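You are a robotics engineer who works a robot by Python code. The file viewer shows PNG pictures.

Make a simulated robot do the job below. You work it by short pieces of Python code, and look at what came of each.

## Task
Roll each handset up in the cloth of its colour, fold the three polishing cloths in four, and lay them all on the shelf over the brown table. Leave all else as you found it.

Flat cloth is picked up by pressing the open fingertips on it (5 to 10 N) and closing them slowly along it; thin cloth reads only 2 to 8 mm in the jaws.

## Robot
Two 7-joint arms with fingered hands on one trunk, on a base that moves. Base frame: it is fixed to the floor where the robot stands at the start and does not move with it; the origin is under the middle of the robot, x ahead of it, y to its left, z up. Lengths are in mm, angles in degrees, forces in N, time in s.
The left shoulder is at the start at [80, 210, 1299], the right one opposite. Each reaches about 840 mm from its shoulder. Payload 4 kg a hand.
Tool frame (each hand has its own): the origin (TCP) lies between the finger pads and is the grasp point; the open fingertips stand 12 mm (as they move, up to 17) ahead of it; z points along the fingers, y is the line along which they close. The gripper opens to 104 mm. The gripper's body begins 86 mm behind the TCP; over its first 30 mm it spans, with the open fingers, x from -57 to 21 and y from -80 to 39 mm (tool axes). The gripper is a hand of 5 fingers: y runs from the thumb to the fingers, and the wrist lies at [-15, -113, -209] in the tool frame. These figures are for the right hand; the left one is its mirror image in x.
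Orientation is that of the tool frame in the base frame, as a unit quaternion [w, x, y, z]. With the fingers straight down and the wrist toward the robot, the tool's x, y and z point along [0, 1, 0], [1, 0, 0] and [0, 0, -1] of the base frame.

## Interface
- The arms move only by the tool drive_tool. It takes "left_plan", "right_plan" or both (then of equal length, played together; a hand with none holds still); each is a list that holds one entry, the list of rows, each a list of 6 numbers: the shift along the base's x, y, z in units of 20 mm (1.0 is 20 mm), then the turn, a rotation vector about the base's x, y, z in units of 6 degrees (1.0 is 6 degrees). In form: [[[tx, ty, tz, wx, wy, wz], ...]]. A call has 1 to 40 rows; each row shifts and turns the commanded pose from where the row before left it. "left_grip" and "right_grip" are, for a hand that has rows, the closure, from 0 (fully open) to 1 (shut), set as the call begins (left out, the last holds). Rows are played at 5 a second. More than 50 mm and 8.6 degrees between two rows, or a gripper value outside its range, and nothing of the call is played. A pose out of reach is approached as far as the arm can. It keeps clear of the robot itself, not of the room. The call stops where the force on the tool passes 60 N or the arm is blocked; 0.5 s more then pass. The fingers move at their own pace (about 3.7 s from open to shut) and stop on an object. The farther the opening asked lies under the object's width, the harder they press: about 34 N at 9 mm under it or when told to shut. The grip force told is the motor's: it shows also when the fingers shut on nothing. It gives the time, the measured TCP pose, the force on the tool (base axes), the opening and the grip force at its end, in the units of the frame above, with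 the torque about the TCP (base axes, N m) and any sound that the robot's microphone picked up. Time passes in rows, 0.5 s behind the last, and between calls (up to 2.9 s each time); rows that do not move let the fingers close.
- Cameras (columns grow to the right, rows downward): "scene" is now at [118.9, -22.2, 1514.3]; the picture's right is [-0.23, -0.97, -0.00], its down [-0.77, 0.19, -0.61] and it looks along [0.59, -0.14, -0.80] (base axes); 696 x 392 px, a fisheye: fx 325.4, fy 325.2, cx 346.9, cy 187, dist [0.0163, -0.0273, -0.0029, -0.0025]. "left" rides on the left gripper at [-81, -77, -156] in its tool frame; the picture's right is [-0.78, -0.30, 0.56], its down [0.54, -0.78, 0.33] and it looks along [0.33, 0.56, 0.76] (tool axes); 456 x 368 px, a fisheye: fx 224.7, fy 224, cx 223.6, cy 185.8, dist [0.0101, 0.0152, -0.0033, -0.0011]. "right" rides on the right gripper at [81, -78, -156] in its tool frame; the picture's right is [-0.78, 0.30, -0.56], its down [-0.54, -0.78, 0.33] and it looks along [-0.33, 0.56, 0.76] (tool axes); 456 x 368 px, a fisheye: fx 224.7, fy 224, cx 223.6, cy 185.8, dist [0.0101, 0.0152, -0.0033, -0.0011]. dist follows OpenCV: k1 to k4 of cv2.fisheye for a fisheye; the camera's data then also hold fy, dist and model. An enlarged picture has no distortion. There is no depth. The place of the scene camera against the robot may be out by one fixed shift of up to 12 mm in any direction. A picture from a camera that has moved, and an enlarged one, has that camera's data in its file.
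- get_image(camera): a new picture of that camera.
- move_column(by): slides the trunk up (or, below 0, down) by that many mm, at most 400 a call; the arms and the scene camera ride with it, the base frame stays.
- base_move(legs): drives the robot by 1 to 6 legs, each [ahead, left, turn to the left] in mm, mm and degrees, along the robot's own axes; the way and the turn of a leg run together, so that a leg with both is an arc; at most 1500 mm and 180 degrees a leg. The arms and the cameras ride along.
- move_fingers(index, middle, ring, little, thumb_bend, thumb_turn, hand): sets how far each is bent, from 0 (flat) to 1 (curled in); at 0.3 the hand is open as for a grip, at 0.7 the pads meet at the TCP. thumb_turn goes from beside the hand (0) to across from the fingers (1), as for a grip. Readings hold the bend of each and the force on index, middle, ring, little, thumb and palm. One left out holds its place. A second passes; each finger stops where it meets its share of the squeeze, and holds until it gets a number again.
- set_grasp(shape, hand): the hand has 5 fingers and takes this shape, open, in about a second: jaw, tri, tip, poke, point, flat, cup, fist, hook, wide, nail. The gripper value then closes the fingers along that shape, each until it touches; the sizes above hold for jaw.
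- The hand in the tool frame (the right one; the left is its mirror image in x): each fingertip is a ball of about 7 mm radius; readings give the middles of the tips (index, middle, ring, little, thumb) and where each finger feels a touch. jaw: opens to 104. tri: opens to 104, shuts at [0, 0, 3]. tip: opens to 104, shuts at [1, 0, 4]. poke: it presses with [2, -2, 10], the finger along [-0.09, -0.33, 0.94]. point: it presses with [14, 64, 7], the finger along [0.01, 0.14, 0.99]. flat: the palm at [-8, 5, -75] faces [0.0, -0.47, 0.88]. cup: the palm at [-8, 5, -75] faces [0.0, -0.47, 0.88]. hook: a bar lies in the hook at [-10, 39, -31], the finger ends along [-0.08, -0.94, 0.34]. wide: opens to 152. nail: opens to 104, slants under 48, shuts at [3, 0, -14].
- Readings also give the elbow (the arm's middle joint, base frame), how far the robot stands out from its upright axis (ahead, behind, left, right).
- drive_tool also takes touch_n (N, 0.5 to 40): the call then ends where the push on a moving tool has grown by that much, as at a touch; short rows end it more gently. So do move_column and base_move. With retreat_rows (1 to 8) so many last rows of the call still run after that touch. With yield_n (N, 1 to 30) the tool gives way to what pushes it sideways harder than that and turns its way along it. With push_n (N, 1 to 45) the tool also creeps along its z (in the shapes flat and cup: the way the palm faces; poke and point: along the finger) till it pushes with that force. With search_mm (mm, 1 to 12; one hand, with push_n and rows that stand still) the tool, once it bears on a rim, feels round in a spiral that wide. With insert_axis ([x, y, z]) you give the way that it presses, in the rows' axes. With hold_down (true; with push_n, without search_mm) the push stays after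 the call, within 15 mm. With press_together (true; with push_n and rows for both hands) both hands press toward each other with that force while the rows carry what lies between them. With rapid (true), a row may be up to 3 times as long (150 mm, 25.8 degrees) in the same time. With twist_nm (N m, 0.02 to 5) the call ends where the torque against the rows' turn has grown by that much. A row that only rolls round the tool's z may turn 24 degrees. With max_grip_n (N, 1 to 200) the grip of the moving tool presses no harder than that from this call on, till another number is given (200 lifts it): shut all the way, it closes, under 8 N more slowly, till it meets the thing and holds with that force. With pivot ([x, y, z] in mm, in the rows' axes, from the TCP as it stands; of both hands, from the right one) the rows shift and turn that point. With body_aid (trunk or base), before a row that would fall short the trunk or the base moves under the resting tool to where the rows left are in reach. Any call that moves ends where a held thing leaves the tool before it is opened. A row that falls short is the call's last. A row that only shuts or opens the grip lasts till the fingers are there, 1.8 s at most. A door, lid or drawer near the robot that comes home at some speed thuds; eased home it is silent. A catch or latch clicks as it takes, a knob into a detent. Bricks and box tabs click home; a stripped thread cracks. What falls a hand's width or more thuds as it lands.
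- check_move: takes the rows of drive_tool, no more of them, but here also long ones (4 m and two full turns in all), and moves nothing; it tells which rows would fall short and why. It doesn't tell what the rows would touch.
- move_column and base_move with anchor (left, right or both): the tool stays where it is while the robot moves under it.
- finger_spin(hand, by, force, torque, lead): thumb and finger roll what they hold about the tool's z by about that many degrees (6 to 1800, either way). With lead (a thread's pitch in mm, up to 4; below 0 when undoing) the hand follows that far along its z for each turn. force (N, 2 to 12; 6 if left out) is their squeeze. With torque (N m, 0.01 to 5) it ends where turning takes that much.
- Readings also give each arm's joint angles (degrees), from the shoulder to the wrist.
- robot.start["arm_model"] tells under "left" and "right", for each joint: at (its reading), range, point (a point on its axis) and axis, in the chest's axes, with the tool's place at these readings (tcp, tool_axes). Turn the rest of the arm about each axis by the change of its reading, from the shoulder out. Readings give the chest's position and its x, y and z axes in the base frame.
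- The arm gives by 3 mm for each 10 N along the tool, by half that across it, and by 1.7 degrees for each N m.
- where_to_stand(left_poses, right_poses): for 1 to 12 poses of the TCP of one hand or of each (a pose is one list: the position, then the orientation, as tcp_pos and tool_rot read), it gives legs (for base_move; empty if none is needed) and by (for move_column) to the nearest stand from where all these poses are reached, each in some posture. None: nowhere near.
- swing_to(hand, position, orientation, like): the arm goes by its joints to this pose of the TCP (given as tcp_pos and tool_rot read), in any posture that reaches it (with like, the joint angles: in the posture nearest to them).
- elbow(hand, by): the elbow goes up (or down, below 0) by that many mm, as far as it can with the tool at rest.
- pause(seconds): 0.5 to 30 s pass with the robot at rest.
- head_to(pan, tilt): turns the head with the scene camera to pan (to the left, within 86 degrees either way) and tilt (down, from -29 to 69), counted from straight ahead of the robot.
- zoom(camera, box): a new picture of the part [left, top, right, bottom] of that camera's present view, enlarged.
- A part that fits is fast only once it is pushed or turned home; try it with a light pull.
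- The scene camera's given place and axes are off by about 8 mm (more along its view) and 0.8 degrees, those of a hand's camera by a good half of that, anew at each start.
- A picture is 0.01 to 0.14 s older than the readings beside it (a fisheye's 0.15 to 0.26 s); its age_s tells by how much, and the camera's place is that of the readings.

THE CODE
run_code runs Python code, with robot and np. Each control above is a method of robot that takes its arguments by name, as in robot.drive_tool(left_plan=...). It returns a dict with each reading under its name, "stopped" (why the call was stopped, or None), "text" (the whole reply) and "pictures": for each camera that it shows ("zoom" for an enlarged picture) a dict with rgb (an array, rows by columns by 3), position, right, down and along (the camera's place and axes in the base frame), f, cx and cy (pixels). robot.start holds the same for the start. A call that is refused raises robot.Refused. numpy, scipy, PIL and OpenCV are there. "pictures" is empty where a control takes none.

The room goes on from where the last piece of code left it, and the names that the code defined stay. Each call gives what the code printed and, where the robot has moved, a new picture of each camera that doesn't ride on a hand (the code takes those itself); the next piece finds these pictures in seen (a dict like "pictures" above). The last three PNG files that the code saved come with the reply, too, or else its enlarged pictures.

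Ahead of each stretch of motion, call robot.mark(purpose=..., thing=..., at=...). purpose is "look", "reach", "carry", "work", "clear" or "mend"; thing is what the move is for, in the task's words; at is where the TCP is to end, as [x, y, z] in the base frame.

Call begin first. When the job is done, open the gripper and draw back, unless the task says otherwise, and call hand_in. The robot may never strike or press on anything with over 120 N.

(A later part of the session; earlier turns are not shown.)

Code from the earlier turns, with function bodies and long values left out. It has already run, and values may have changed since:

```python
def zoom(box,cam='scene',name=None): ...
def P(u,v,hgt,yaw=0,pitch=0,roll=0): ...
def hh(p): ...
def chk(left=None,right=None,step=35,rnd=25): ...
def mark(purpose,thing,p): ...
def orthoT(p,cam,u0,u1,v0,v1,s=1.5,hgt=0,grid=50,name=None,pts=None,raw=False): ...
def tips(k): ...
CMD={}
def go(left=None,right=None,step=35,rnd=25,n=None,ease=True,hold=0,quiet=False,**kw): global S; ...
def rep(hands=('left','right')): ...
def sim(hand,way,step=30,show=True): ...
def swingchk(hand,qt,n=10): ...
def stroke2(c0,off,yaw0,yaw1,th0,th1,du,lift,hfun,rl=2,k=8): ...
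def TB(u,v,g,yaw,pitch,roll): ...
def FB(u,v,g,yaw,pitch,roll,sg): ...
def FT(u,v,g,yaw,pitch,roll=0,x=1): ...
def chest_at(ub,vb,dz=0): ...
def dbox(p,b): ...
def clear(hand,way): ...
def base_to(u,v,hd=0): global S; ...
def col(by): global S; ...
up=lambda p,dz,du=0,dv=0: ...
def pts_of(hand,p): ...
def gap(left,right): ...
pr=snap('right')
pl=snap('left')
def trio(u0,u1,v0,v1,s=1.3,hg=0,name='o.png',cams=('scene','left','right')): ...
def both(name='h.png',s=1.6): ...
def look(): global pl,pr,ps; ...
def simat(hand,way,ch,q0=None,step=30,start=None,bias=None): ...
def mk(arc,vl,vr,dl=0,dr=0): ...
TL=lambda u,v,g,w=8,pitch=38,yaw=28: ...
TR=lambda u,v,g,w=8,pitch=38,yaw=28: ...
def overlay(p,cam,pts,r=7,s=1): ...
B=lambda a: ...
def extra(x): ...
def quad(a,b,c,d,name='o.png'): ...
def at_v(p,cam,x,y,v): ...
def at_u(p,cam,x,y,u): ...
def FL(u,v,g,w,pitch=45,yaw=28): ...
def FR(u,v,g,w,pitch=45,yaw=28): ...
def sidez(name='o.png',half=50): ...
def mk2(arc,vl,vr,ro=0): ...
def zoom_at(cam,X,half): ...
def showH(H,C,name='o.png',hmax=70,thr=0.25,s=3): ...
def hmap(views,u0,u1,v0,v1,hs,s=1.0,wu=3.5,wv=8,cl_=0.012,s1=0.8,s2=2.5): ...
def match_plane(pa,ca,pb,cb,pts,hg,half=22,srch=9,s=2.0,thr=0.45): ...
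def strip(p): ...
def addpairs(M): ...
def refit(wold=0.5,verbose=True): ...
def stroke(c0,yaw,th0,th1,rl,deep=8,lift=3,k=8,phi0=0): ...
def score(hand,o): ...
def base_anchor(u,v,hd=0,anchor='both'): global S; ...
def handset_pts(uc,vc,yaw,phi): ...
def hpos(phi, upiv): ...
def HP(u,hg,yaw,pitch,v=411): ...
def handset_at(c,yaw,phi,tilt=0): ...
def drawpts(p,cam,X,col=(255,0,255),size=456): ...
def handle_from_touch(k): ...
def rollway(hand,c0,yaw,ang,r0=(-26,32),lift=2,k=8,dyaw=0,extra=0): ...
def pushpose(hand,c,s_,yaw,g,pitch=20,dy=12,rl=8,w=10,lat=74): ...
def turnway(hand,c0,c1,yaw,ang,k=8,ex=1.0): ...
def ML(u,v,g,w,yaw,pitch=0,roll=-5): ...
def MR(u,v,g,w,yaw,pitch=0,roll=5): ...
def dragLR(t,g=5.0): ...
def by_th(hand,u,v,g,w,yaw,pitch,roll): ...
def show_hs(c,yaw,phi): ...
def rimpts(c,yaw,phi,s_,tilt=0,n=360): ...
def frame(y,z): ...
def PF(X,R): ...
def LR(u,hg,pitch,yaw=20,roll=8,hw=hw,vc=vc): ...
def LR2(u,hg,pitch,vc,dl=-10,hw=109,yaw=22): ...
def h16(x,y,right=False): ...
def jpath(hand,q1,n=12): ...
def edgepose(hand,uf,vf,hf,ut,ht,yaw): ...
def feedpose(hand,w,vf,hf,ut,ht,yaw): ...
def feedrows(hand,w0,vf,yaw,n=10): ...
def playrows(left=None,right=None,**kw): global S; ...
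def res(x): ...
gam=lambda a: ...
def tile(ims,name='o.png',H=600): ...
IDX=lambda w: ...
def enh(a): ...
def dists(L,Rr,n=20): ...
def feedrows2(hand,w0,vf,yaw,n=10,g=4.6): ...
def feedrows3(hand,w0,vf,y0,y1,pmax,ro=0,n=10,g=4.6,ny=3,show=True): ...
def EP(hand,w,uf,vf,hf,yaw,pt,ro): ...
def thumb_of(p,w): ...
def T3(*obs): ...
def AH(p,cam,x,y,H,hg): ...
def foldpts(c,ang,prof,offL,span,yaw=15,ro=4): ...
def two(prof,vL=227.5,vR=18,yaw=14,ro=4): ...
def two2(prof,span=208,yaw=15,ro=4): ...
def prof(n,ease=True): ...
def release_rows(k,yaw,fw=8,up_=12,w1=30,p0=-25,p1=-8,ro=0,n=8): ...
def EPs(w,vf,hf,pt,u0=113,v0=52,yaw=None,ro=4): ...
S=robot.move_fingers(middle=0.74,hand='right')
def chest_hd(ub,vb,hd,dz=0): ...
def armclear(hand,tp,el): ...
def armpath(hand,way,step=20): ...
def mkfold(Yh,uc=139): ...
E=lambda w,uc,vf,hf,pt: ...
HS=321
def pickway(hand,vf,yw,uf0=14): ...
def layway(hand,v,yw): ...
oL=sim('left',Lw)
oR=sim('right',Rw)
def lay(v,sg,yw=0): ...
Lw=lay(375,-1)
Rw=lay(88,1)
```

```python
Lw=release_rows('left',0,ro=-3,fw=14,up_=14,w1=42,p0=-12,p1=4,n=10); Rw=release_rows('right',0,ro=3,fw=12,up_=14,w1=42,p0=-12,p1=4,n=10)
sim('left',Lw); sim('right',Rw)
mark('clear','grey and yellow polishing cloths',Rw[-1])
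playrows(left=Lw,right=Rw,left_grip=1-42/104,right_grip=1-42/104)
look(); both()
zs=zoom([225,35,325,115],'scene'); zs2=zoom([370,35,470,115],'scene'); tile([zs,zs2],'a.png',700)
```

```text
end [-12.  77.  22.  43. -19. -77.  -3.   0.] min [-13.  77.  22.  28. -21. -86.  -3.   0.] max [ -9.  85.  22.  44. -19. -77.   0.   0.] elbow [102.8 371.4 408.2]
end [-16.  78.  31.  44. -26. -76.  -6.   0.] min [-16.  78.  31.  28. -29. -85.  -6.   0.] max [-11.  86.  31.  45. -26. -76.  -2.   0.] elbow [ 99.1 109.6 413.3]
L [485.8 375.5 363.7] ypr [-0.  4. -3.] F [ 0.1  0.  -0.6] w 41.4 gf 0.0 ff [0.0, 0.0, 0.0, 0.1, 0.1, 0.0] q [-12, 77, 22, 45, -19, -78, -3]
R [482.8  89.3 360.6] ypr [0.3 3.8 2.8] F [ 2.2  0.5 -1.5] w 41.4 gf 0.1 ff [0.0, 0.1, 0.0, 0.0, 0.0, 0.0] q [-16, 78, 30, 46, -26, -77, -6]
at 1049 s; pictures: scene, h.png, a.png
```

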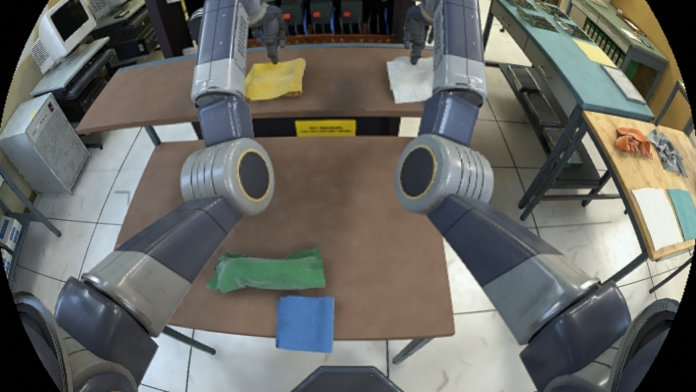

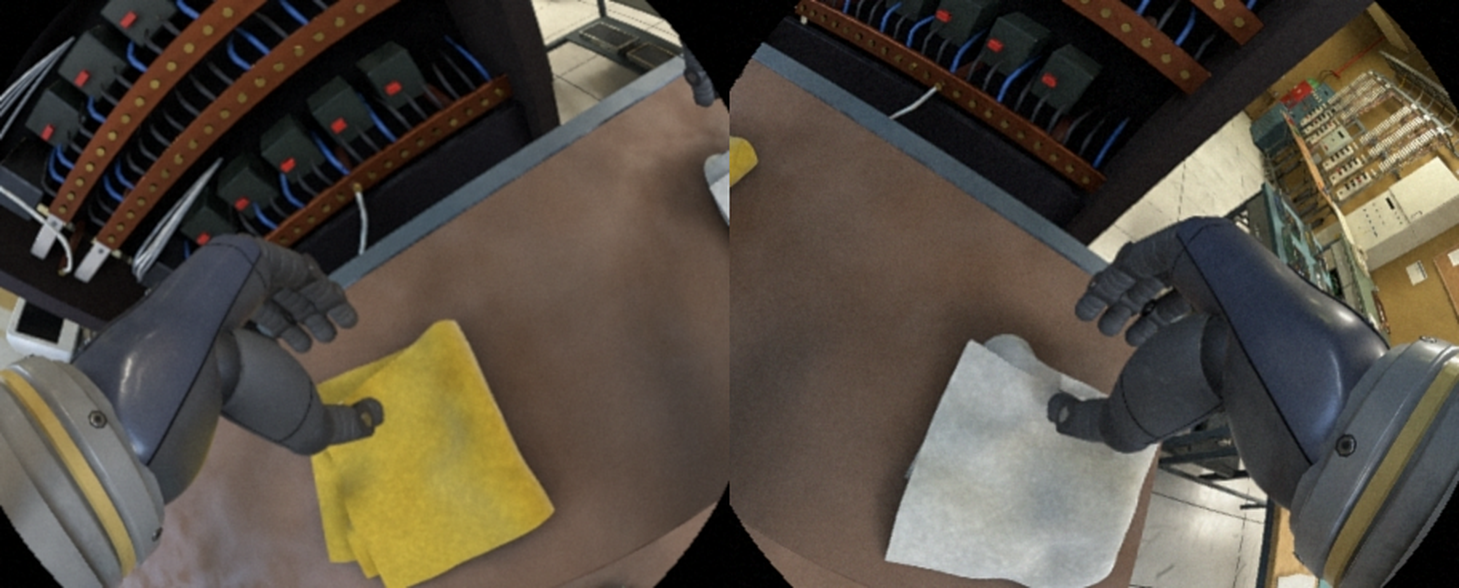

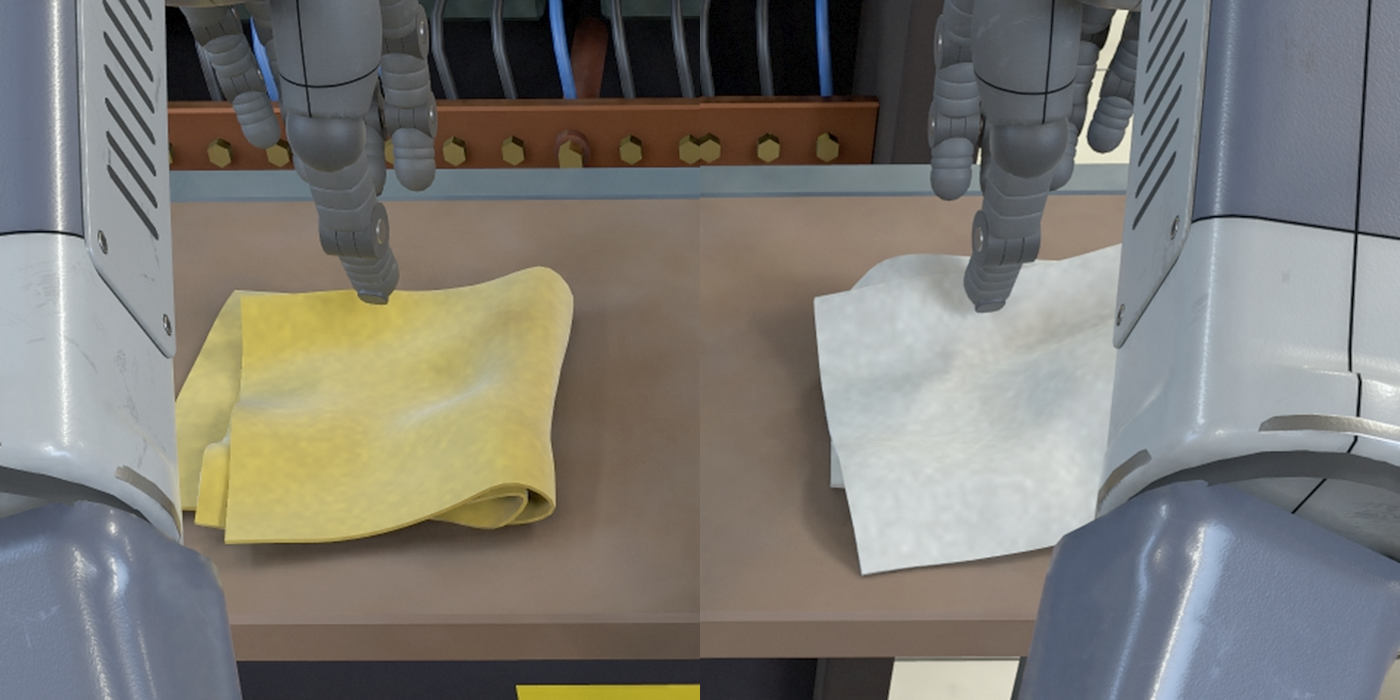

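```python
zl=zoom([180,188,360,368],'left'); zr=zoom([88,188,268,368],'right'); tile([zl,zr],'b.png',850)
zl2=zoom([406,80,456,160],'left'); zr2=zoom([0,70,50,130],'right'); tile([zl2,zr2],'a.png',600)
orthoT(pl,'left',330,520,280,480,s=4,name='o.png',grid=10,hgt=HS+6)
```

```text
at 1049 s; pictures: b.png, a.png, o.png
```

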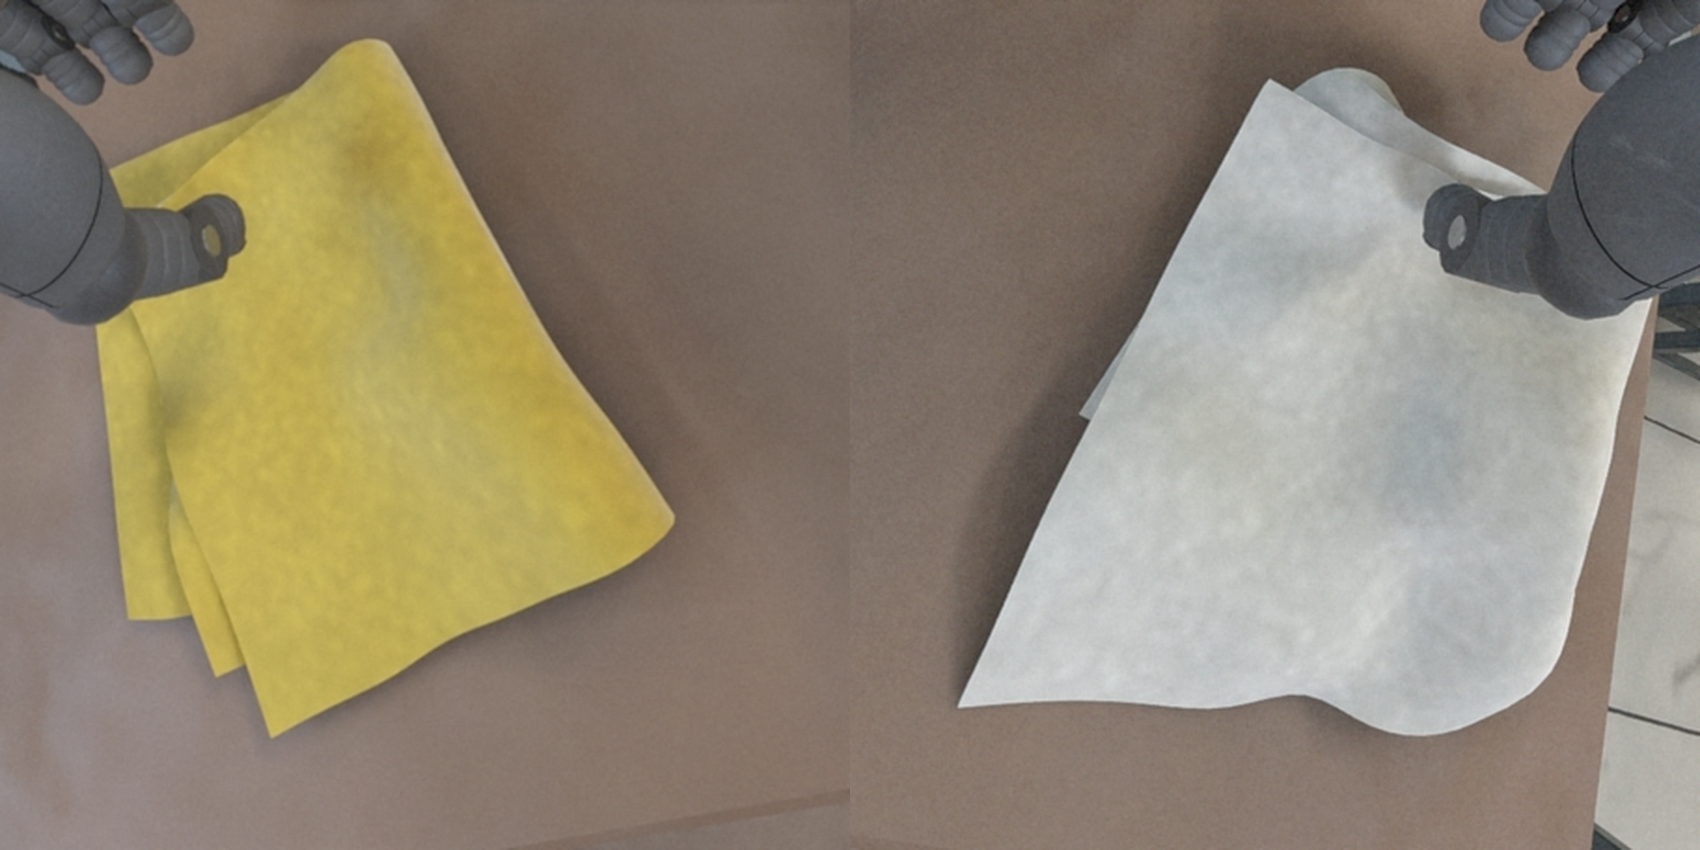

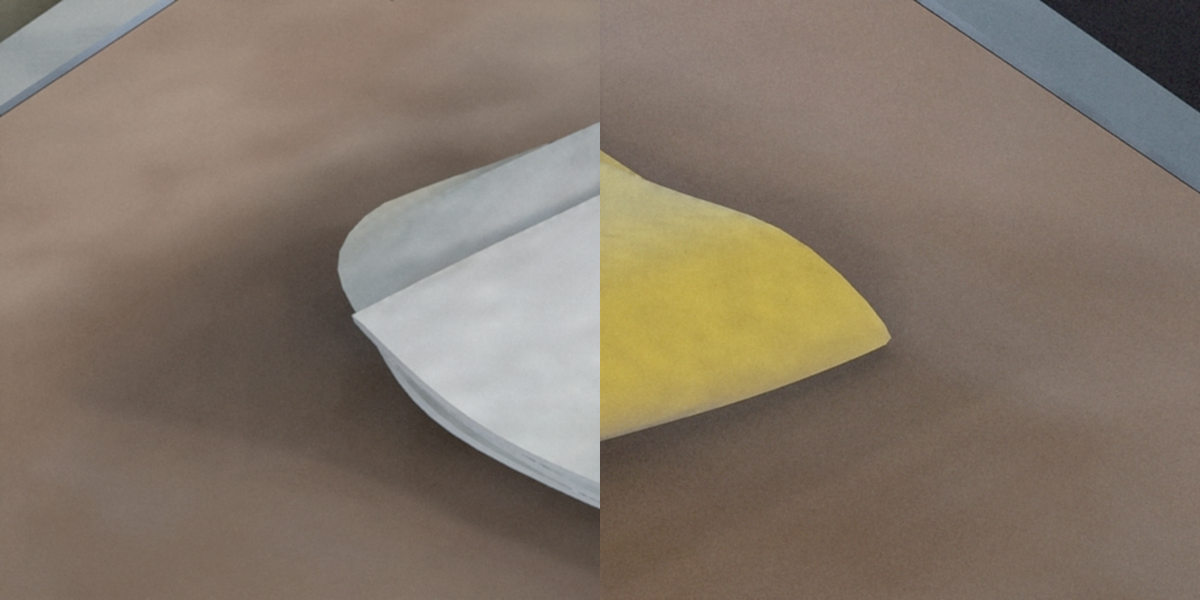

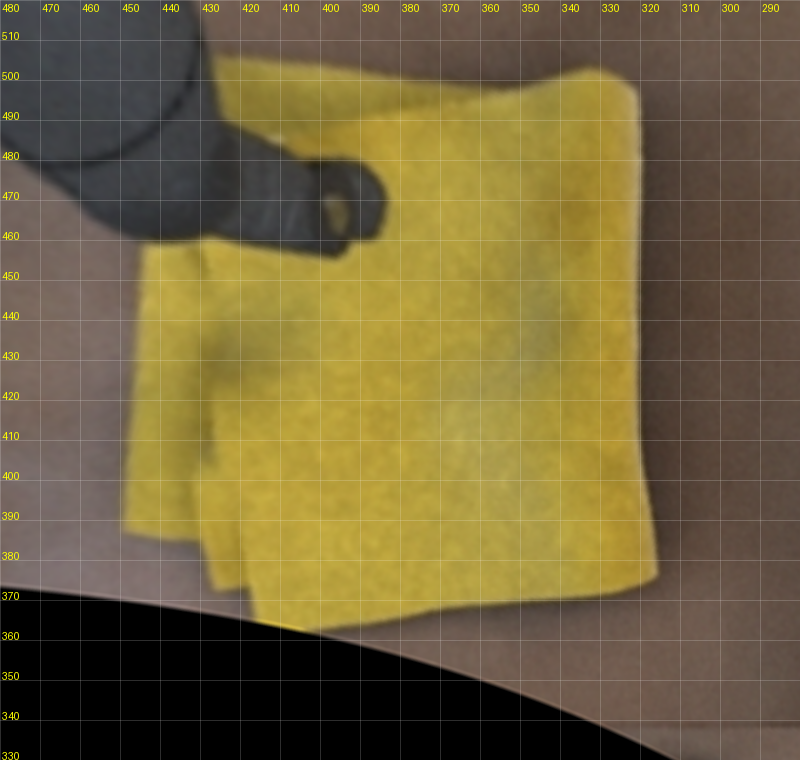

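```python
orthoT(zr,'right',330,530,-10,190,s=4,name='o.png',grid=10,hgt=HS+6)
print('top far-left',T3((zr,'right',1270-850,78,850),(zs2,'scene',814-700,297,700),(zl2,'left',352,316,600)))
print('top near-left',T3((zr,'right',958-850,708,850),(zs2,'scene',862-700,573,700)))
print('low near-left',T3((zr,'right',1080-850,415,850),(zs2,'scene',831-700,487,700)))
print('curl',T3((zr,'right',1335-850,69,850),(zl2,'left',340,255,600)))
print('Y corners',T3((zl,'left',271,738,850),(zs,'scene',225,542,700)),T3((zl,'left',216,677,850),(zs,'scene',195,524,700)),AH(zl,'left',128,619,850,HS+2))
```

```text
top far-left (array([470. , 144.7, 340.4]), array([1.2, 1.1, 0.2]))
top near-left (array([352. , 136.9, 323.2]), array([0.9, 0.9]))
low near-left (array([394.3, 143. , 322.5]), array([1., 1.]))
curl (array([485.1, 128.4, 332. ]), array([0.3, 0.3]))
Y corners (array([360.8, 412.6, 329.6]), array([0.9, 0.9])) (array([372.2, 424.6, 327.6]), array([0.9, 0.9])) [387.  451.8 323. ]
at 1049 s; pictures: o.png
```

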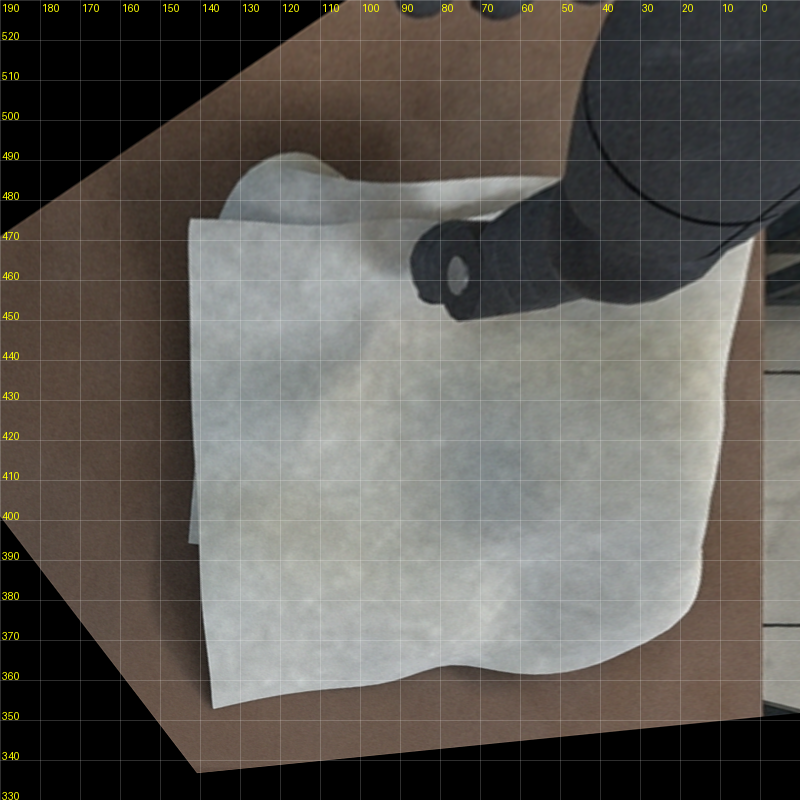

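```python
Rw=[P(455,85,HS+75,0,14,3),P(330,50,HS+70,10,42,3)]
Lw=[P(470,372,HS+75,-10,12,-3),P(415,300,HS+80,-50,42,-3)]
sim('left',Lw); sim('right',Rw); gap(Lw,Rw); clear('left',Lw); clear('right',Rw)
for k,W in (('left',Lw),('right',Rw)):
    sg=-1 if k=='left' else 1
    print(k,'cam',hh(W[-1][0]+W[-1][1].apply([81*sg,-78,-156])).round()); armpath(k,W)
```

```text
end [-15.  60.  38.  69.  38. -85. -59.   0.] min [-15.  60.  22.  43. -19. -85. -59.   0.] max [-12.  77.  38.  71.  38. -77.  -3.   0.] elbow [ 62.7 363.8 328.6]
end [-28.  37.  43. 114.  15. -72. -31.   0.] min [-28.  37.  30.  44. -26. -78. -31.   0.] max [-15.  78.  43. 114.  15. -72.  -6.   0.] elbow [-36.7 112.5 242.8]
hand gap min 92 at 0 end 235
left clear (shelf, table): {'wrist': (110, 425), 'cam': (144, 444), 'neck': (107, 428), 'back': (90, 411), 'fing': (56, 377)}
right clear (shelf, table): {'wrist': (184, 415), 'cam': (170, 434), 'neck': (146, 418), 'back': (88, 409), 'fing': (54, 375)}
left cam [253. 380. 468.]
err 0.0 end [-15.  60.  38.  69.  38. -85. -59.   0.  63. 364. 328.] armclear [140, 141, 144, 147, 149, 148, 146, 144, 142, 140, 136, 133, 130, 125, 120, 115, 109, 104, 102]
right cam [155.  93. 458.]
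err 0.0 end [-28.  37.  43. 114.  15. -72. -31.   0. -37. 112. 242.] armclear [142, 144, 150, 156, 160, 164, 170, 177, 185, 194, 203, 209, 212]
at 1049 s; pictures: none, as the robot has not moved
```

```python
mark('look','grey polishing cloth',Rw[-1])
go(left=Lw,right=Rw,step=30)
look(); both()
zl=zoom_at('left',[425,110,HS+5],50); zr=zoom_at('right',[400,85,HS+5],65); zs=zoom([375,40,475,120],'scene'); tile([zl,zr,zs],'b.png',620)
```

```text
L [413.3 300.6 402.2] ypr [-49.8  42.3  -3. ] F [ 1.4 -0.2 -0.4] w 41.4 gf 0.0 ff [0.0, 0.1, 0.0, 0.1, 0.1, 0.1] q [-15, 60, 39, 70, 38, -85, -59]
R [328.1  49.6 391.5] ypr [10.  42.1  2.7] F [ 2.  -3.   2.1] w 41.4 gf 0.0 ff [0.1, 0.0, 0.1, 0.0, 0.1, 0.0] q [-30, 37, 45, 114, 15, -72, -32]
at 1052 s; pictures: scene, h.png, b.png
```

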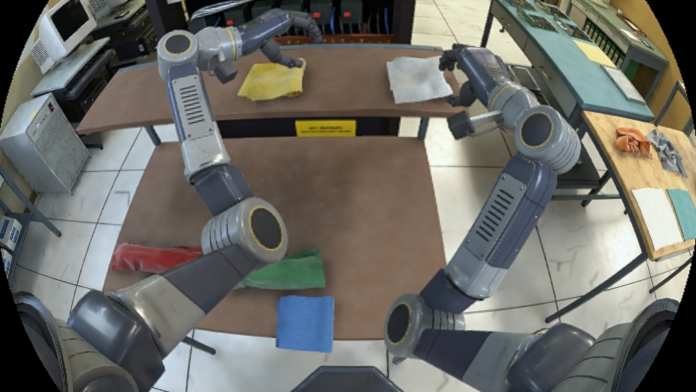

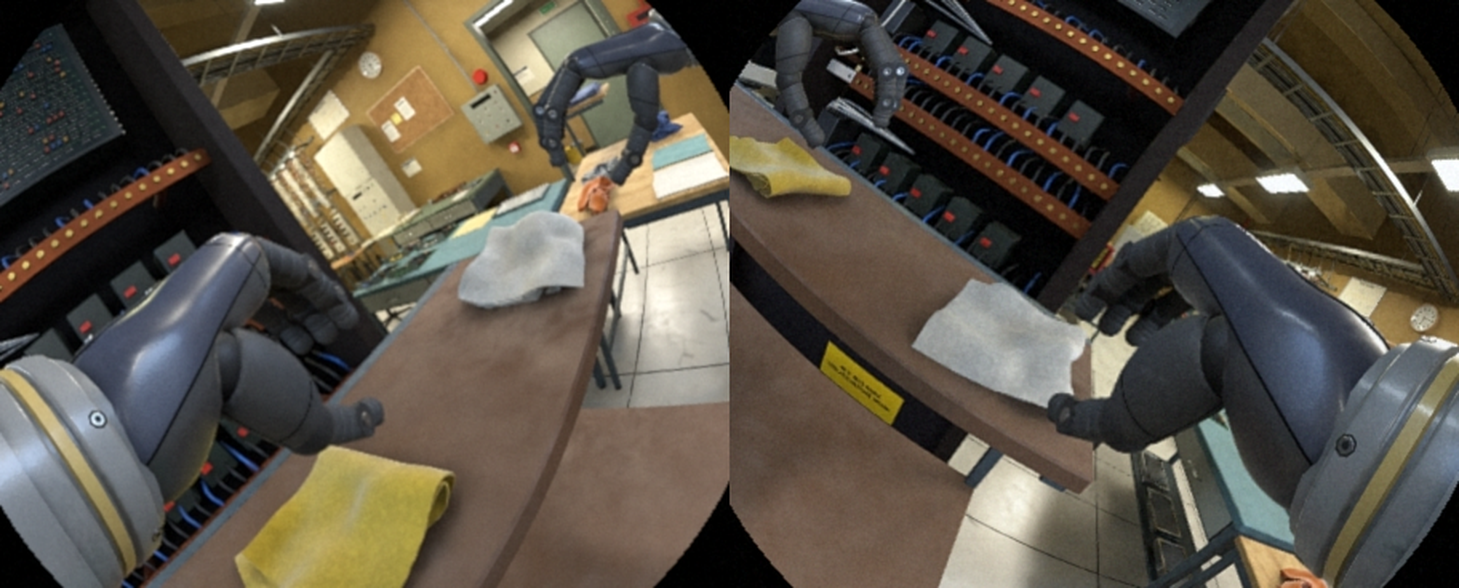

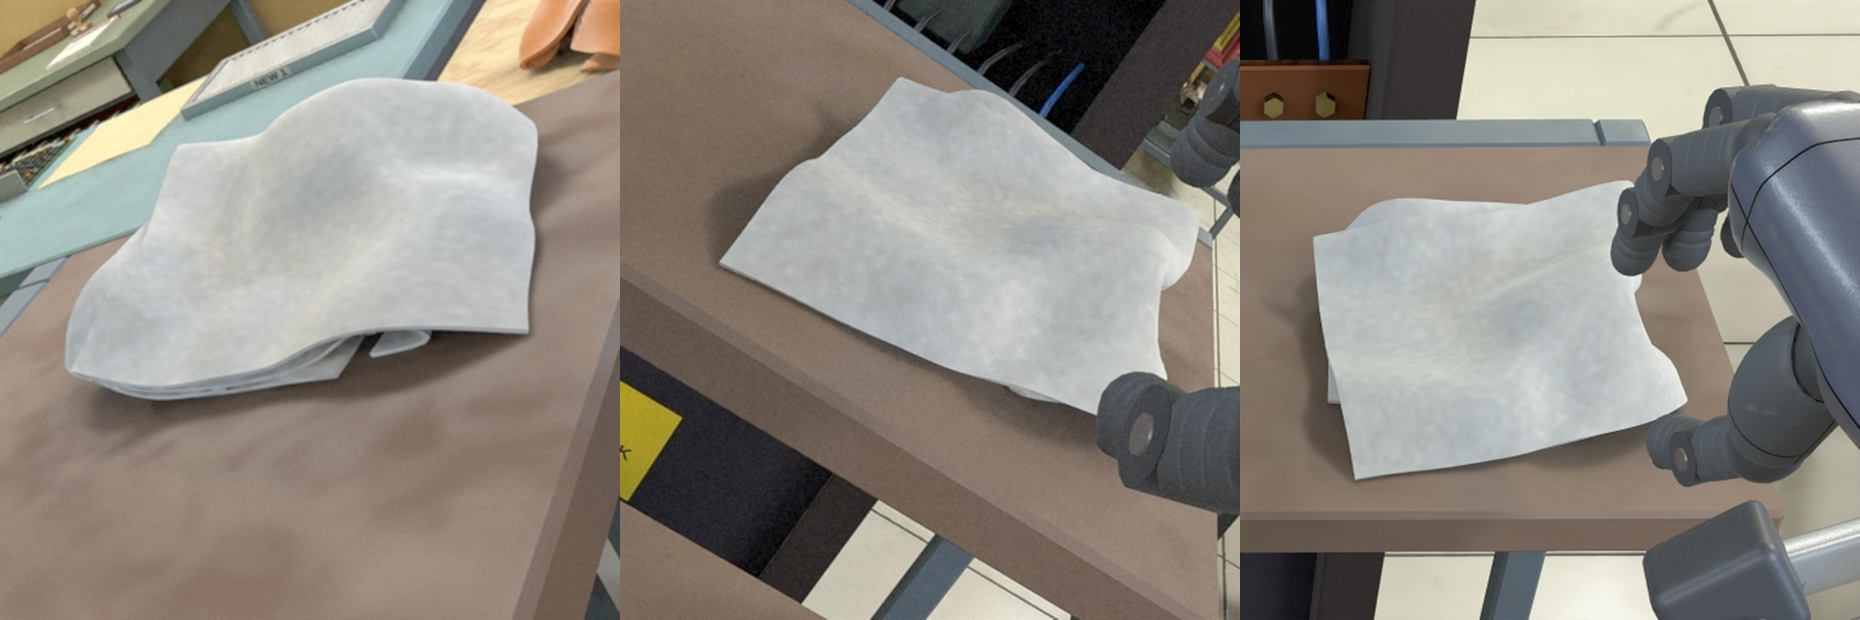

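```python
Rw=[P(400,65,HS+62,6,12,3),EP('right',38,460,68,HS+32,4,-8,3),EP('right',38,460,68,HS+19,4,-9,3)]
sim('right',Rw+[EP('right',38,358,72,HS+11,4,-9,3)]); gap([CMD['left']],Rw)
mark('mend','grey polishing cloth',Rw[-1])
go(right=Rw,step=28,right_grip=1-38/104)
go(right=[EP('right',38,460,68,HS+5,4,-9,3)],n=4,touch_n=5)
print(tips('right').round(1))
look(); zl=zoom_at('left',[425,90,HS+5],55); zr=zoom([88,188,268,368],'right'); tile([zl,zr],'b.png',700)
```

```text
end [ -23.   65.   31.   78.  -25. -107.  -16.    0.] min [ -29.   37.   30.   47.  -25. -107.  -32.    0.] max [-14.  79.  45. 113.  15. -72. -11.   0.] elbow [ 60.8 134.  350.1]
hand gap min 133 at 30 end 133
R [432.7  77.4 348.8] ypr [ 4.  -9.   2.9] F [-0.7  0.3  4.5] w 39.9 gf 0.0 ff [0.0, 0.0, 0.0, 0.0, 0.1, 0.0] q [-14, 78, 29, 46, -24, -92, -10]
STOPPED: stopped in row 4 (right hand): the force on the tool changed by as much as was asked; the commanded pose now lies on the row's line, as far along as the tool got
R [432.9  77.5 339.2] ypr [ 4.  -8.7  3.1] F [ 1.7 -1.7  3.9] w 37.6 gf 0.0 ff [0.1, 0.1, 0.0, 0.0, 0.1, 0.1] q [-14, 77, 29, 47, -24, -91, -10]
["stopped in row 4 (right hand): the force on the tool changed by as much as was asked; the commanded pose now lies on the row's line, as far along as the tool got"]
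[[458.1  85.6 331.3]
 [458.6  68.4 330.5]
 [461.3  51.6 334.2]
 [466.2  37.4 345. ]
 [405.7  75.7 340. ]]
at 1056 s; pictures: scene, b.png
```

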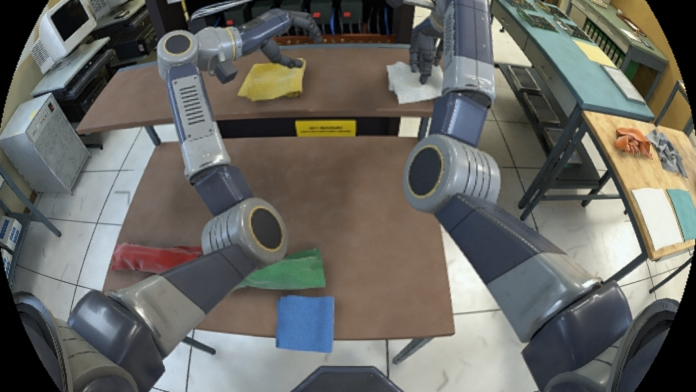

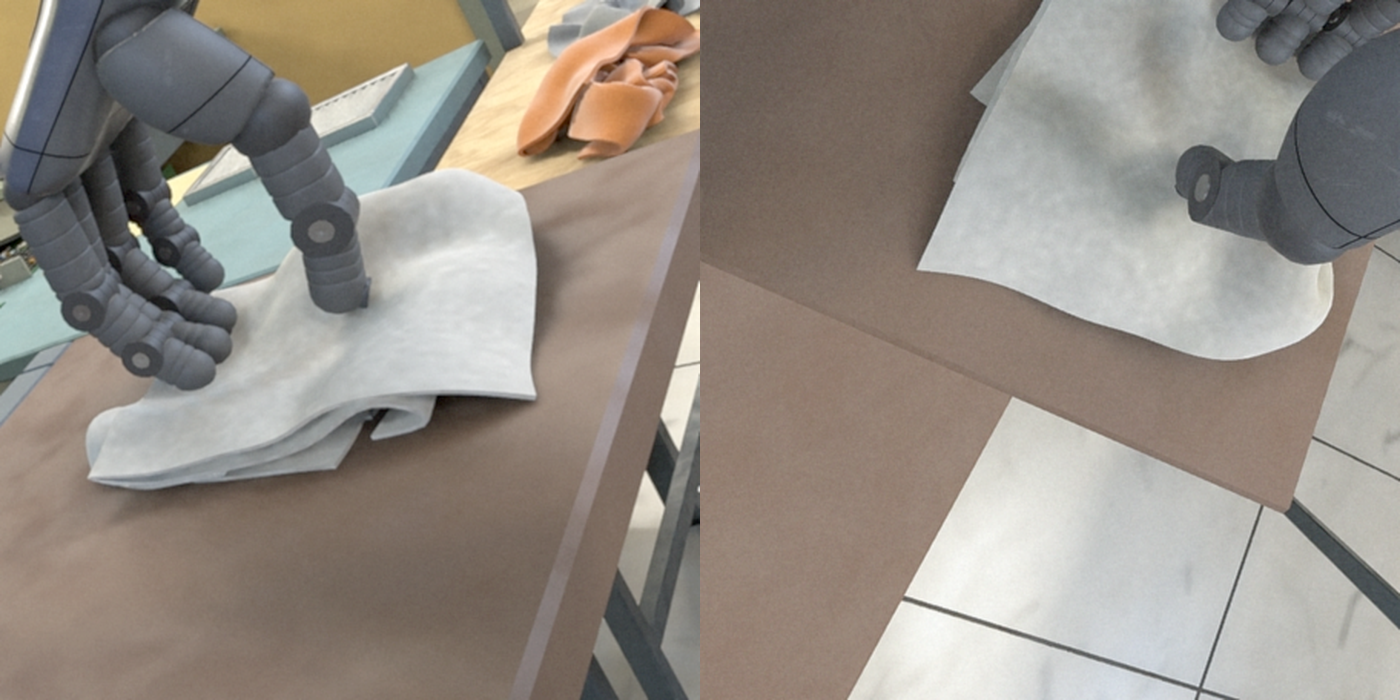

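```python
Rw=[EP('right',38,456,69,HS+8.5,4,-9,3),EP('right',38,400,80,HS+8.5,4,-8,3),EP('right',38,356,86,HS+8.5,4,-6,3)]
mark('mend','grey polishing cloth',Rw[-1])
go(right=Rw,step=14)
look(); both(); zl=zoom_at('left',[340,95,HS-15],55); zr=zoom([88,168,288,368],'right'); tile([zl,zr],'b.png',700)
```

```text
R [328.   95.1 336.9] ypr [ 4.2 -6.3  2.8] F [-1.  -0.3  4.6] w 36.5 gf 0.0 ff [0.0, 0.0, 0.1, 0.0, 0.0, 0.1] q [-24, 61, 28, 83, -23, -106, -13]
at 1060 s; pictures: scene, h.png, b.png
```

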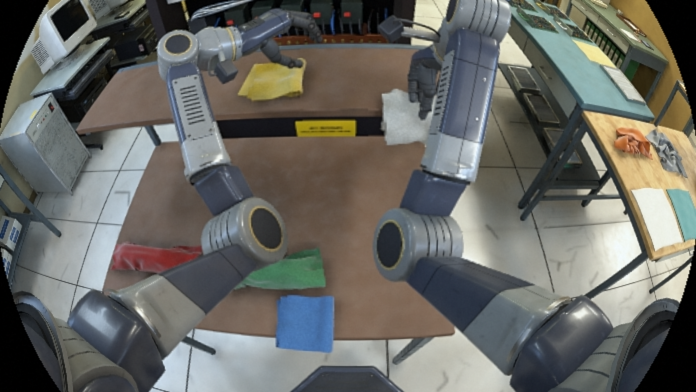

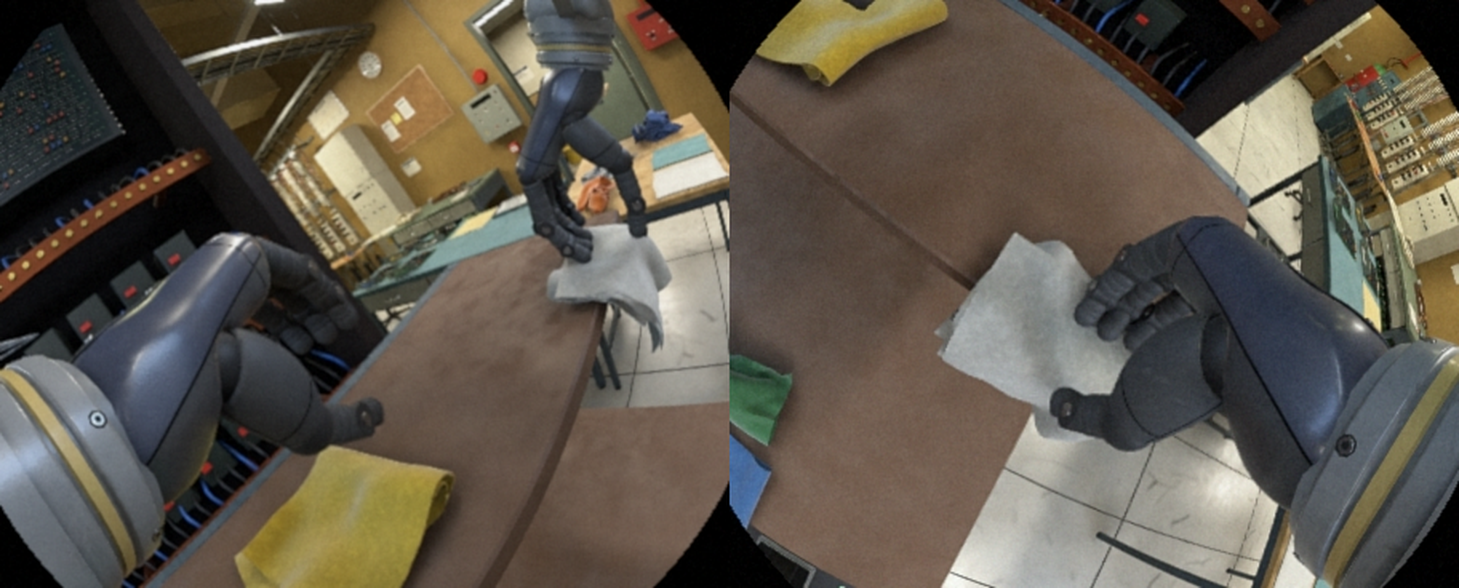

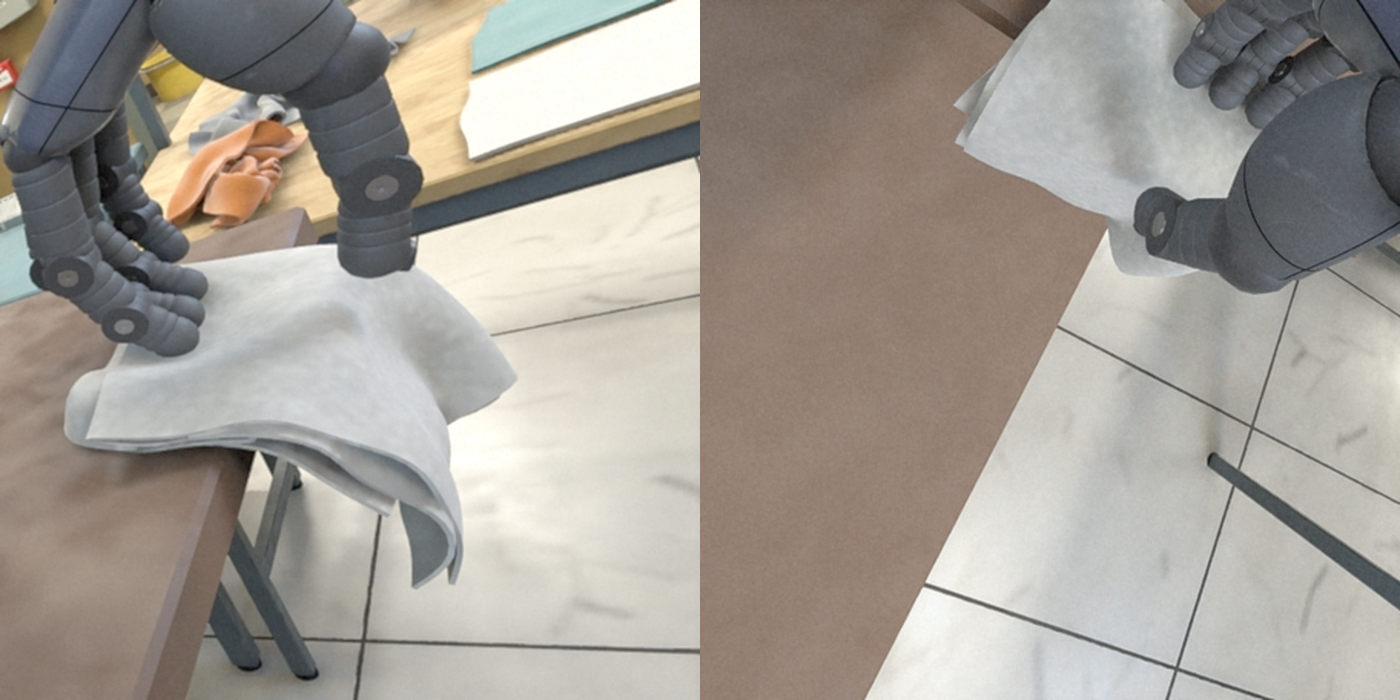

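```python
Rw=[EP('right',38,390,88,HS+8.5,4,-8,3),EP('right',38,430,90,HS+8.5,4,-9,3)]
mark('mend','grey polishing cloth',Rw[-1])
go(right=Rw,step=10)
look(); both(); zl=zoom_at('left',[385,120,HS+0],55); zr=zoom([88,168,288,368],'right'); tile([zl,zr],'b.png',700)
orthoT(zr,'right',300,500,0,200,s=4,name='o.png',grid=10,hgt=HS+6)
```

```text
R [403.2  98.6 338.9] ypr [ 4.1 -8.8  2.8] F [-1.7  1.8  2.7] w 37.2 gf 0.0 ff [0.0, 0.0, 0.0, 0.0, 0.0, 0.1] q [-18, 72, 27, 57, -23, -96, -9]
at 1062 s; pictures: scene, h.png, b.png, o.png
```

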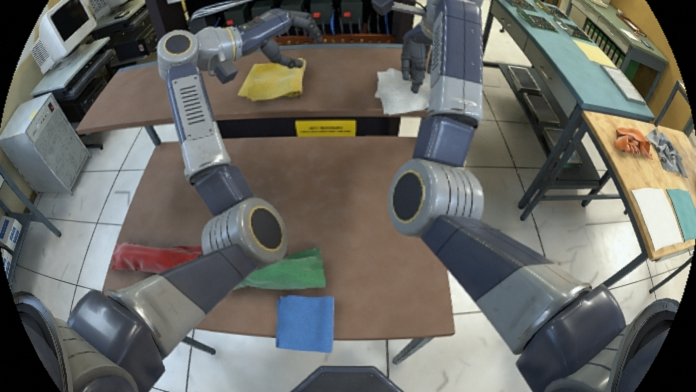

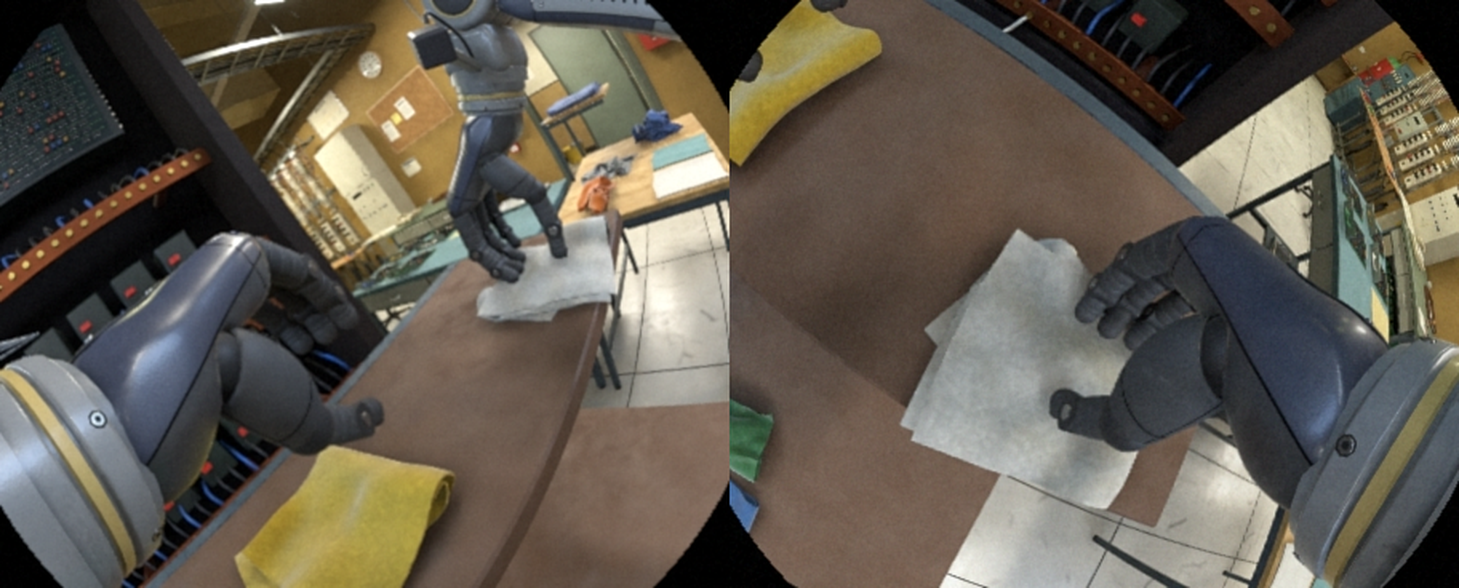

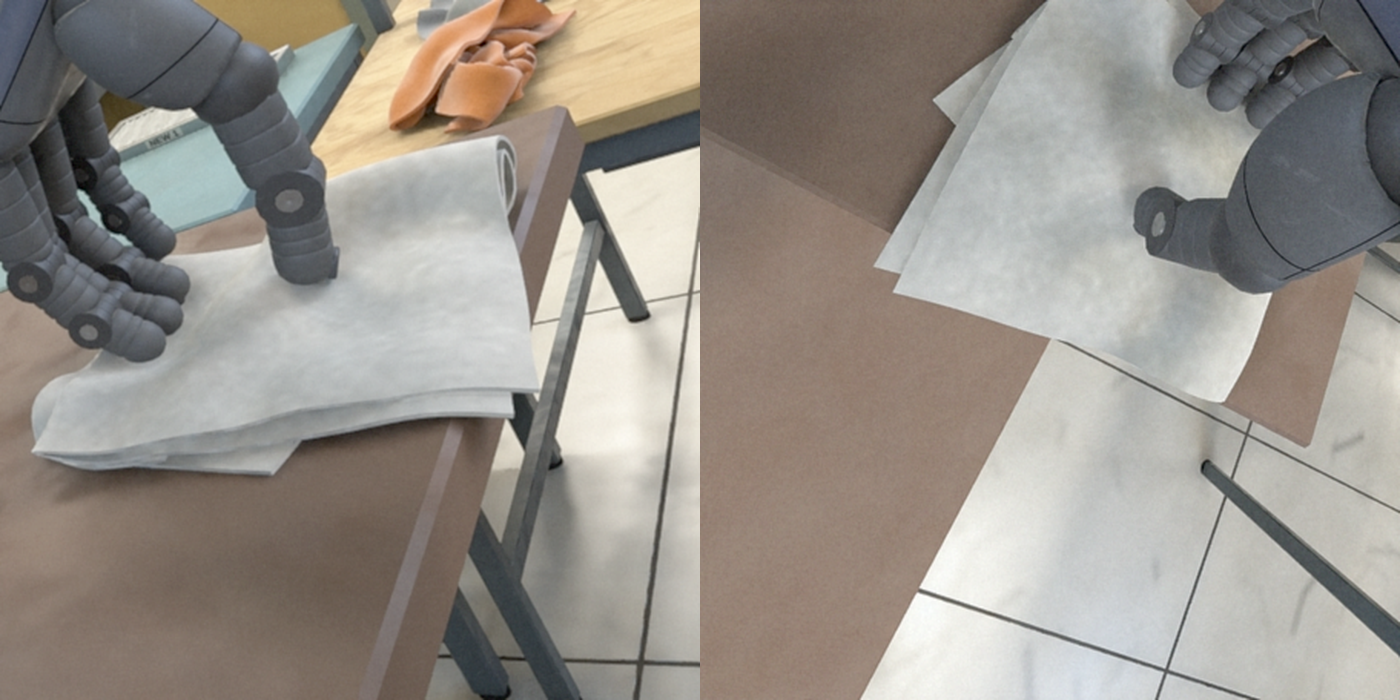

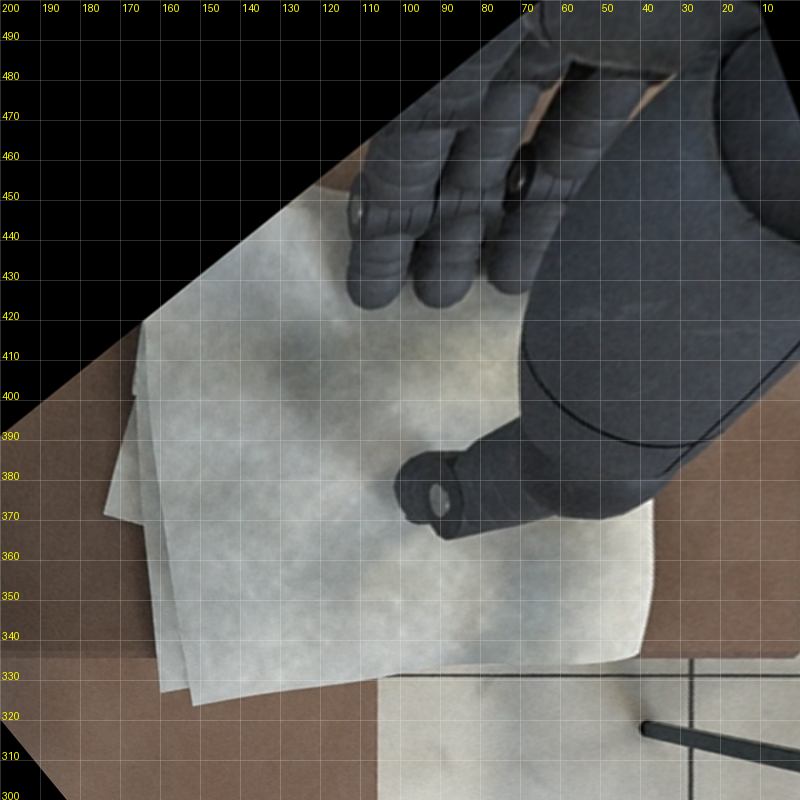

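```python
EU=344
Rw=[EP('right',38,428,92,HS+34,4,-4,3),EP('right',38,365,118,HS+42,8,20,2),EP('right',38,351,124,HS+22,10,32,2),EP('right',38,351,124,HS+8,10,37,2)]
pin=[EP('right',w,uf+EU,124,hf+HS,10,pt,2) for w,uf,hf,pt in [(33,6,7,38),(27.4,5,7,39),(21.8,3.5,7,40),(16.2,1.5,7,40),(10.6,-1,7.2,40),(5,-4,7.6,40),(-.6,-7,8.6,40),(-1,-8,10,40)]+[(-1,-8,11.5,40)]*3]
sim('right',Rw+pin); gap([CMD['left']],Rw)
mark('mend','grey polishing cloth',pin[-1])
go(right=Rw,step=20,rnd=12)
print(tips('right').round(1))
look(); zl=zoom_at('left',[360,130,HS+0],45); zr=zoom([130,150,290,310],'right'); tile([zl,zr],'b.png',700)
```

```text
end [-39.  23.  34. 111.   2. -55. -13.   0.] min [-39.  23.  27.  56. -23. -95. -14.   0.] max [-18.  73.  34. 111.   3. -54.  -9.   0.] elbow [-104.4   95.2  211.2]
hand gap min 122 at 0 end 176
R [324.9 129.8 317.3] ypr [ 9.9 37.2  2.2] F [ 1.7 -0.8  2.8] w 37.6 gf 0.1 ff [0.0, 0.0, 0.1, 0.0, 0.0, 0.0] q [-38, 23, 34, 111, 2, -57, -13]
[[346.  139.6 330. ]
 [350.9 122.6 329.8]
 [350.8 105.7 332.3]
 [348.   89.6 342.7]
 [305.7 126.8 299. ]]
at 1065 s; pictures: scene, b.png
```

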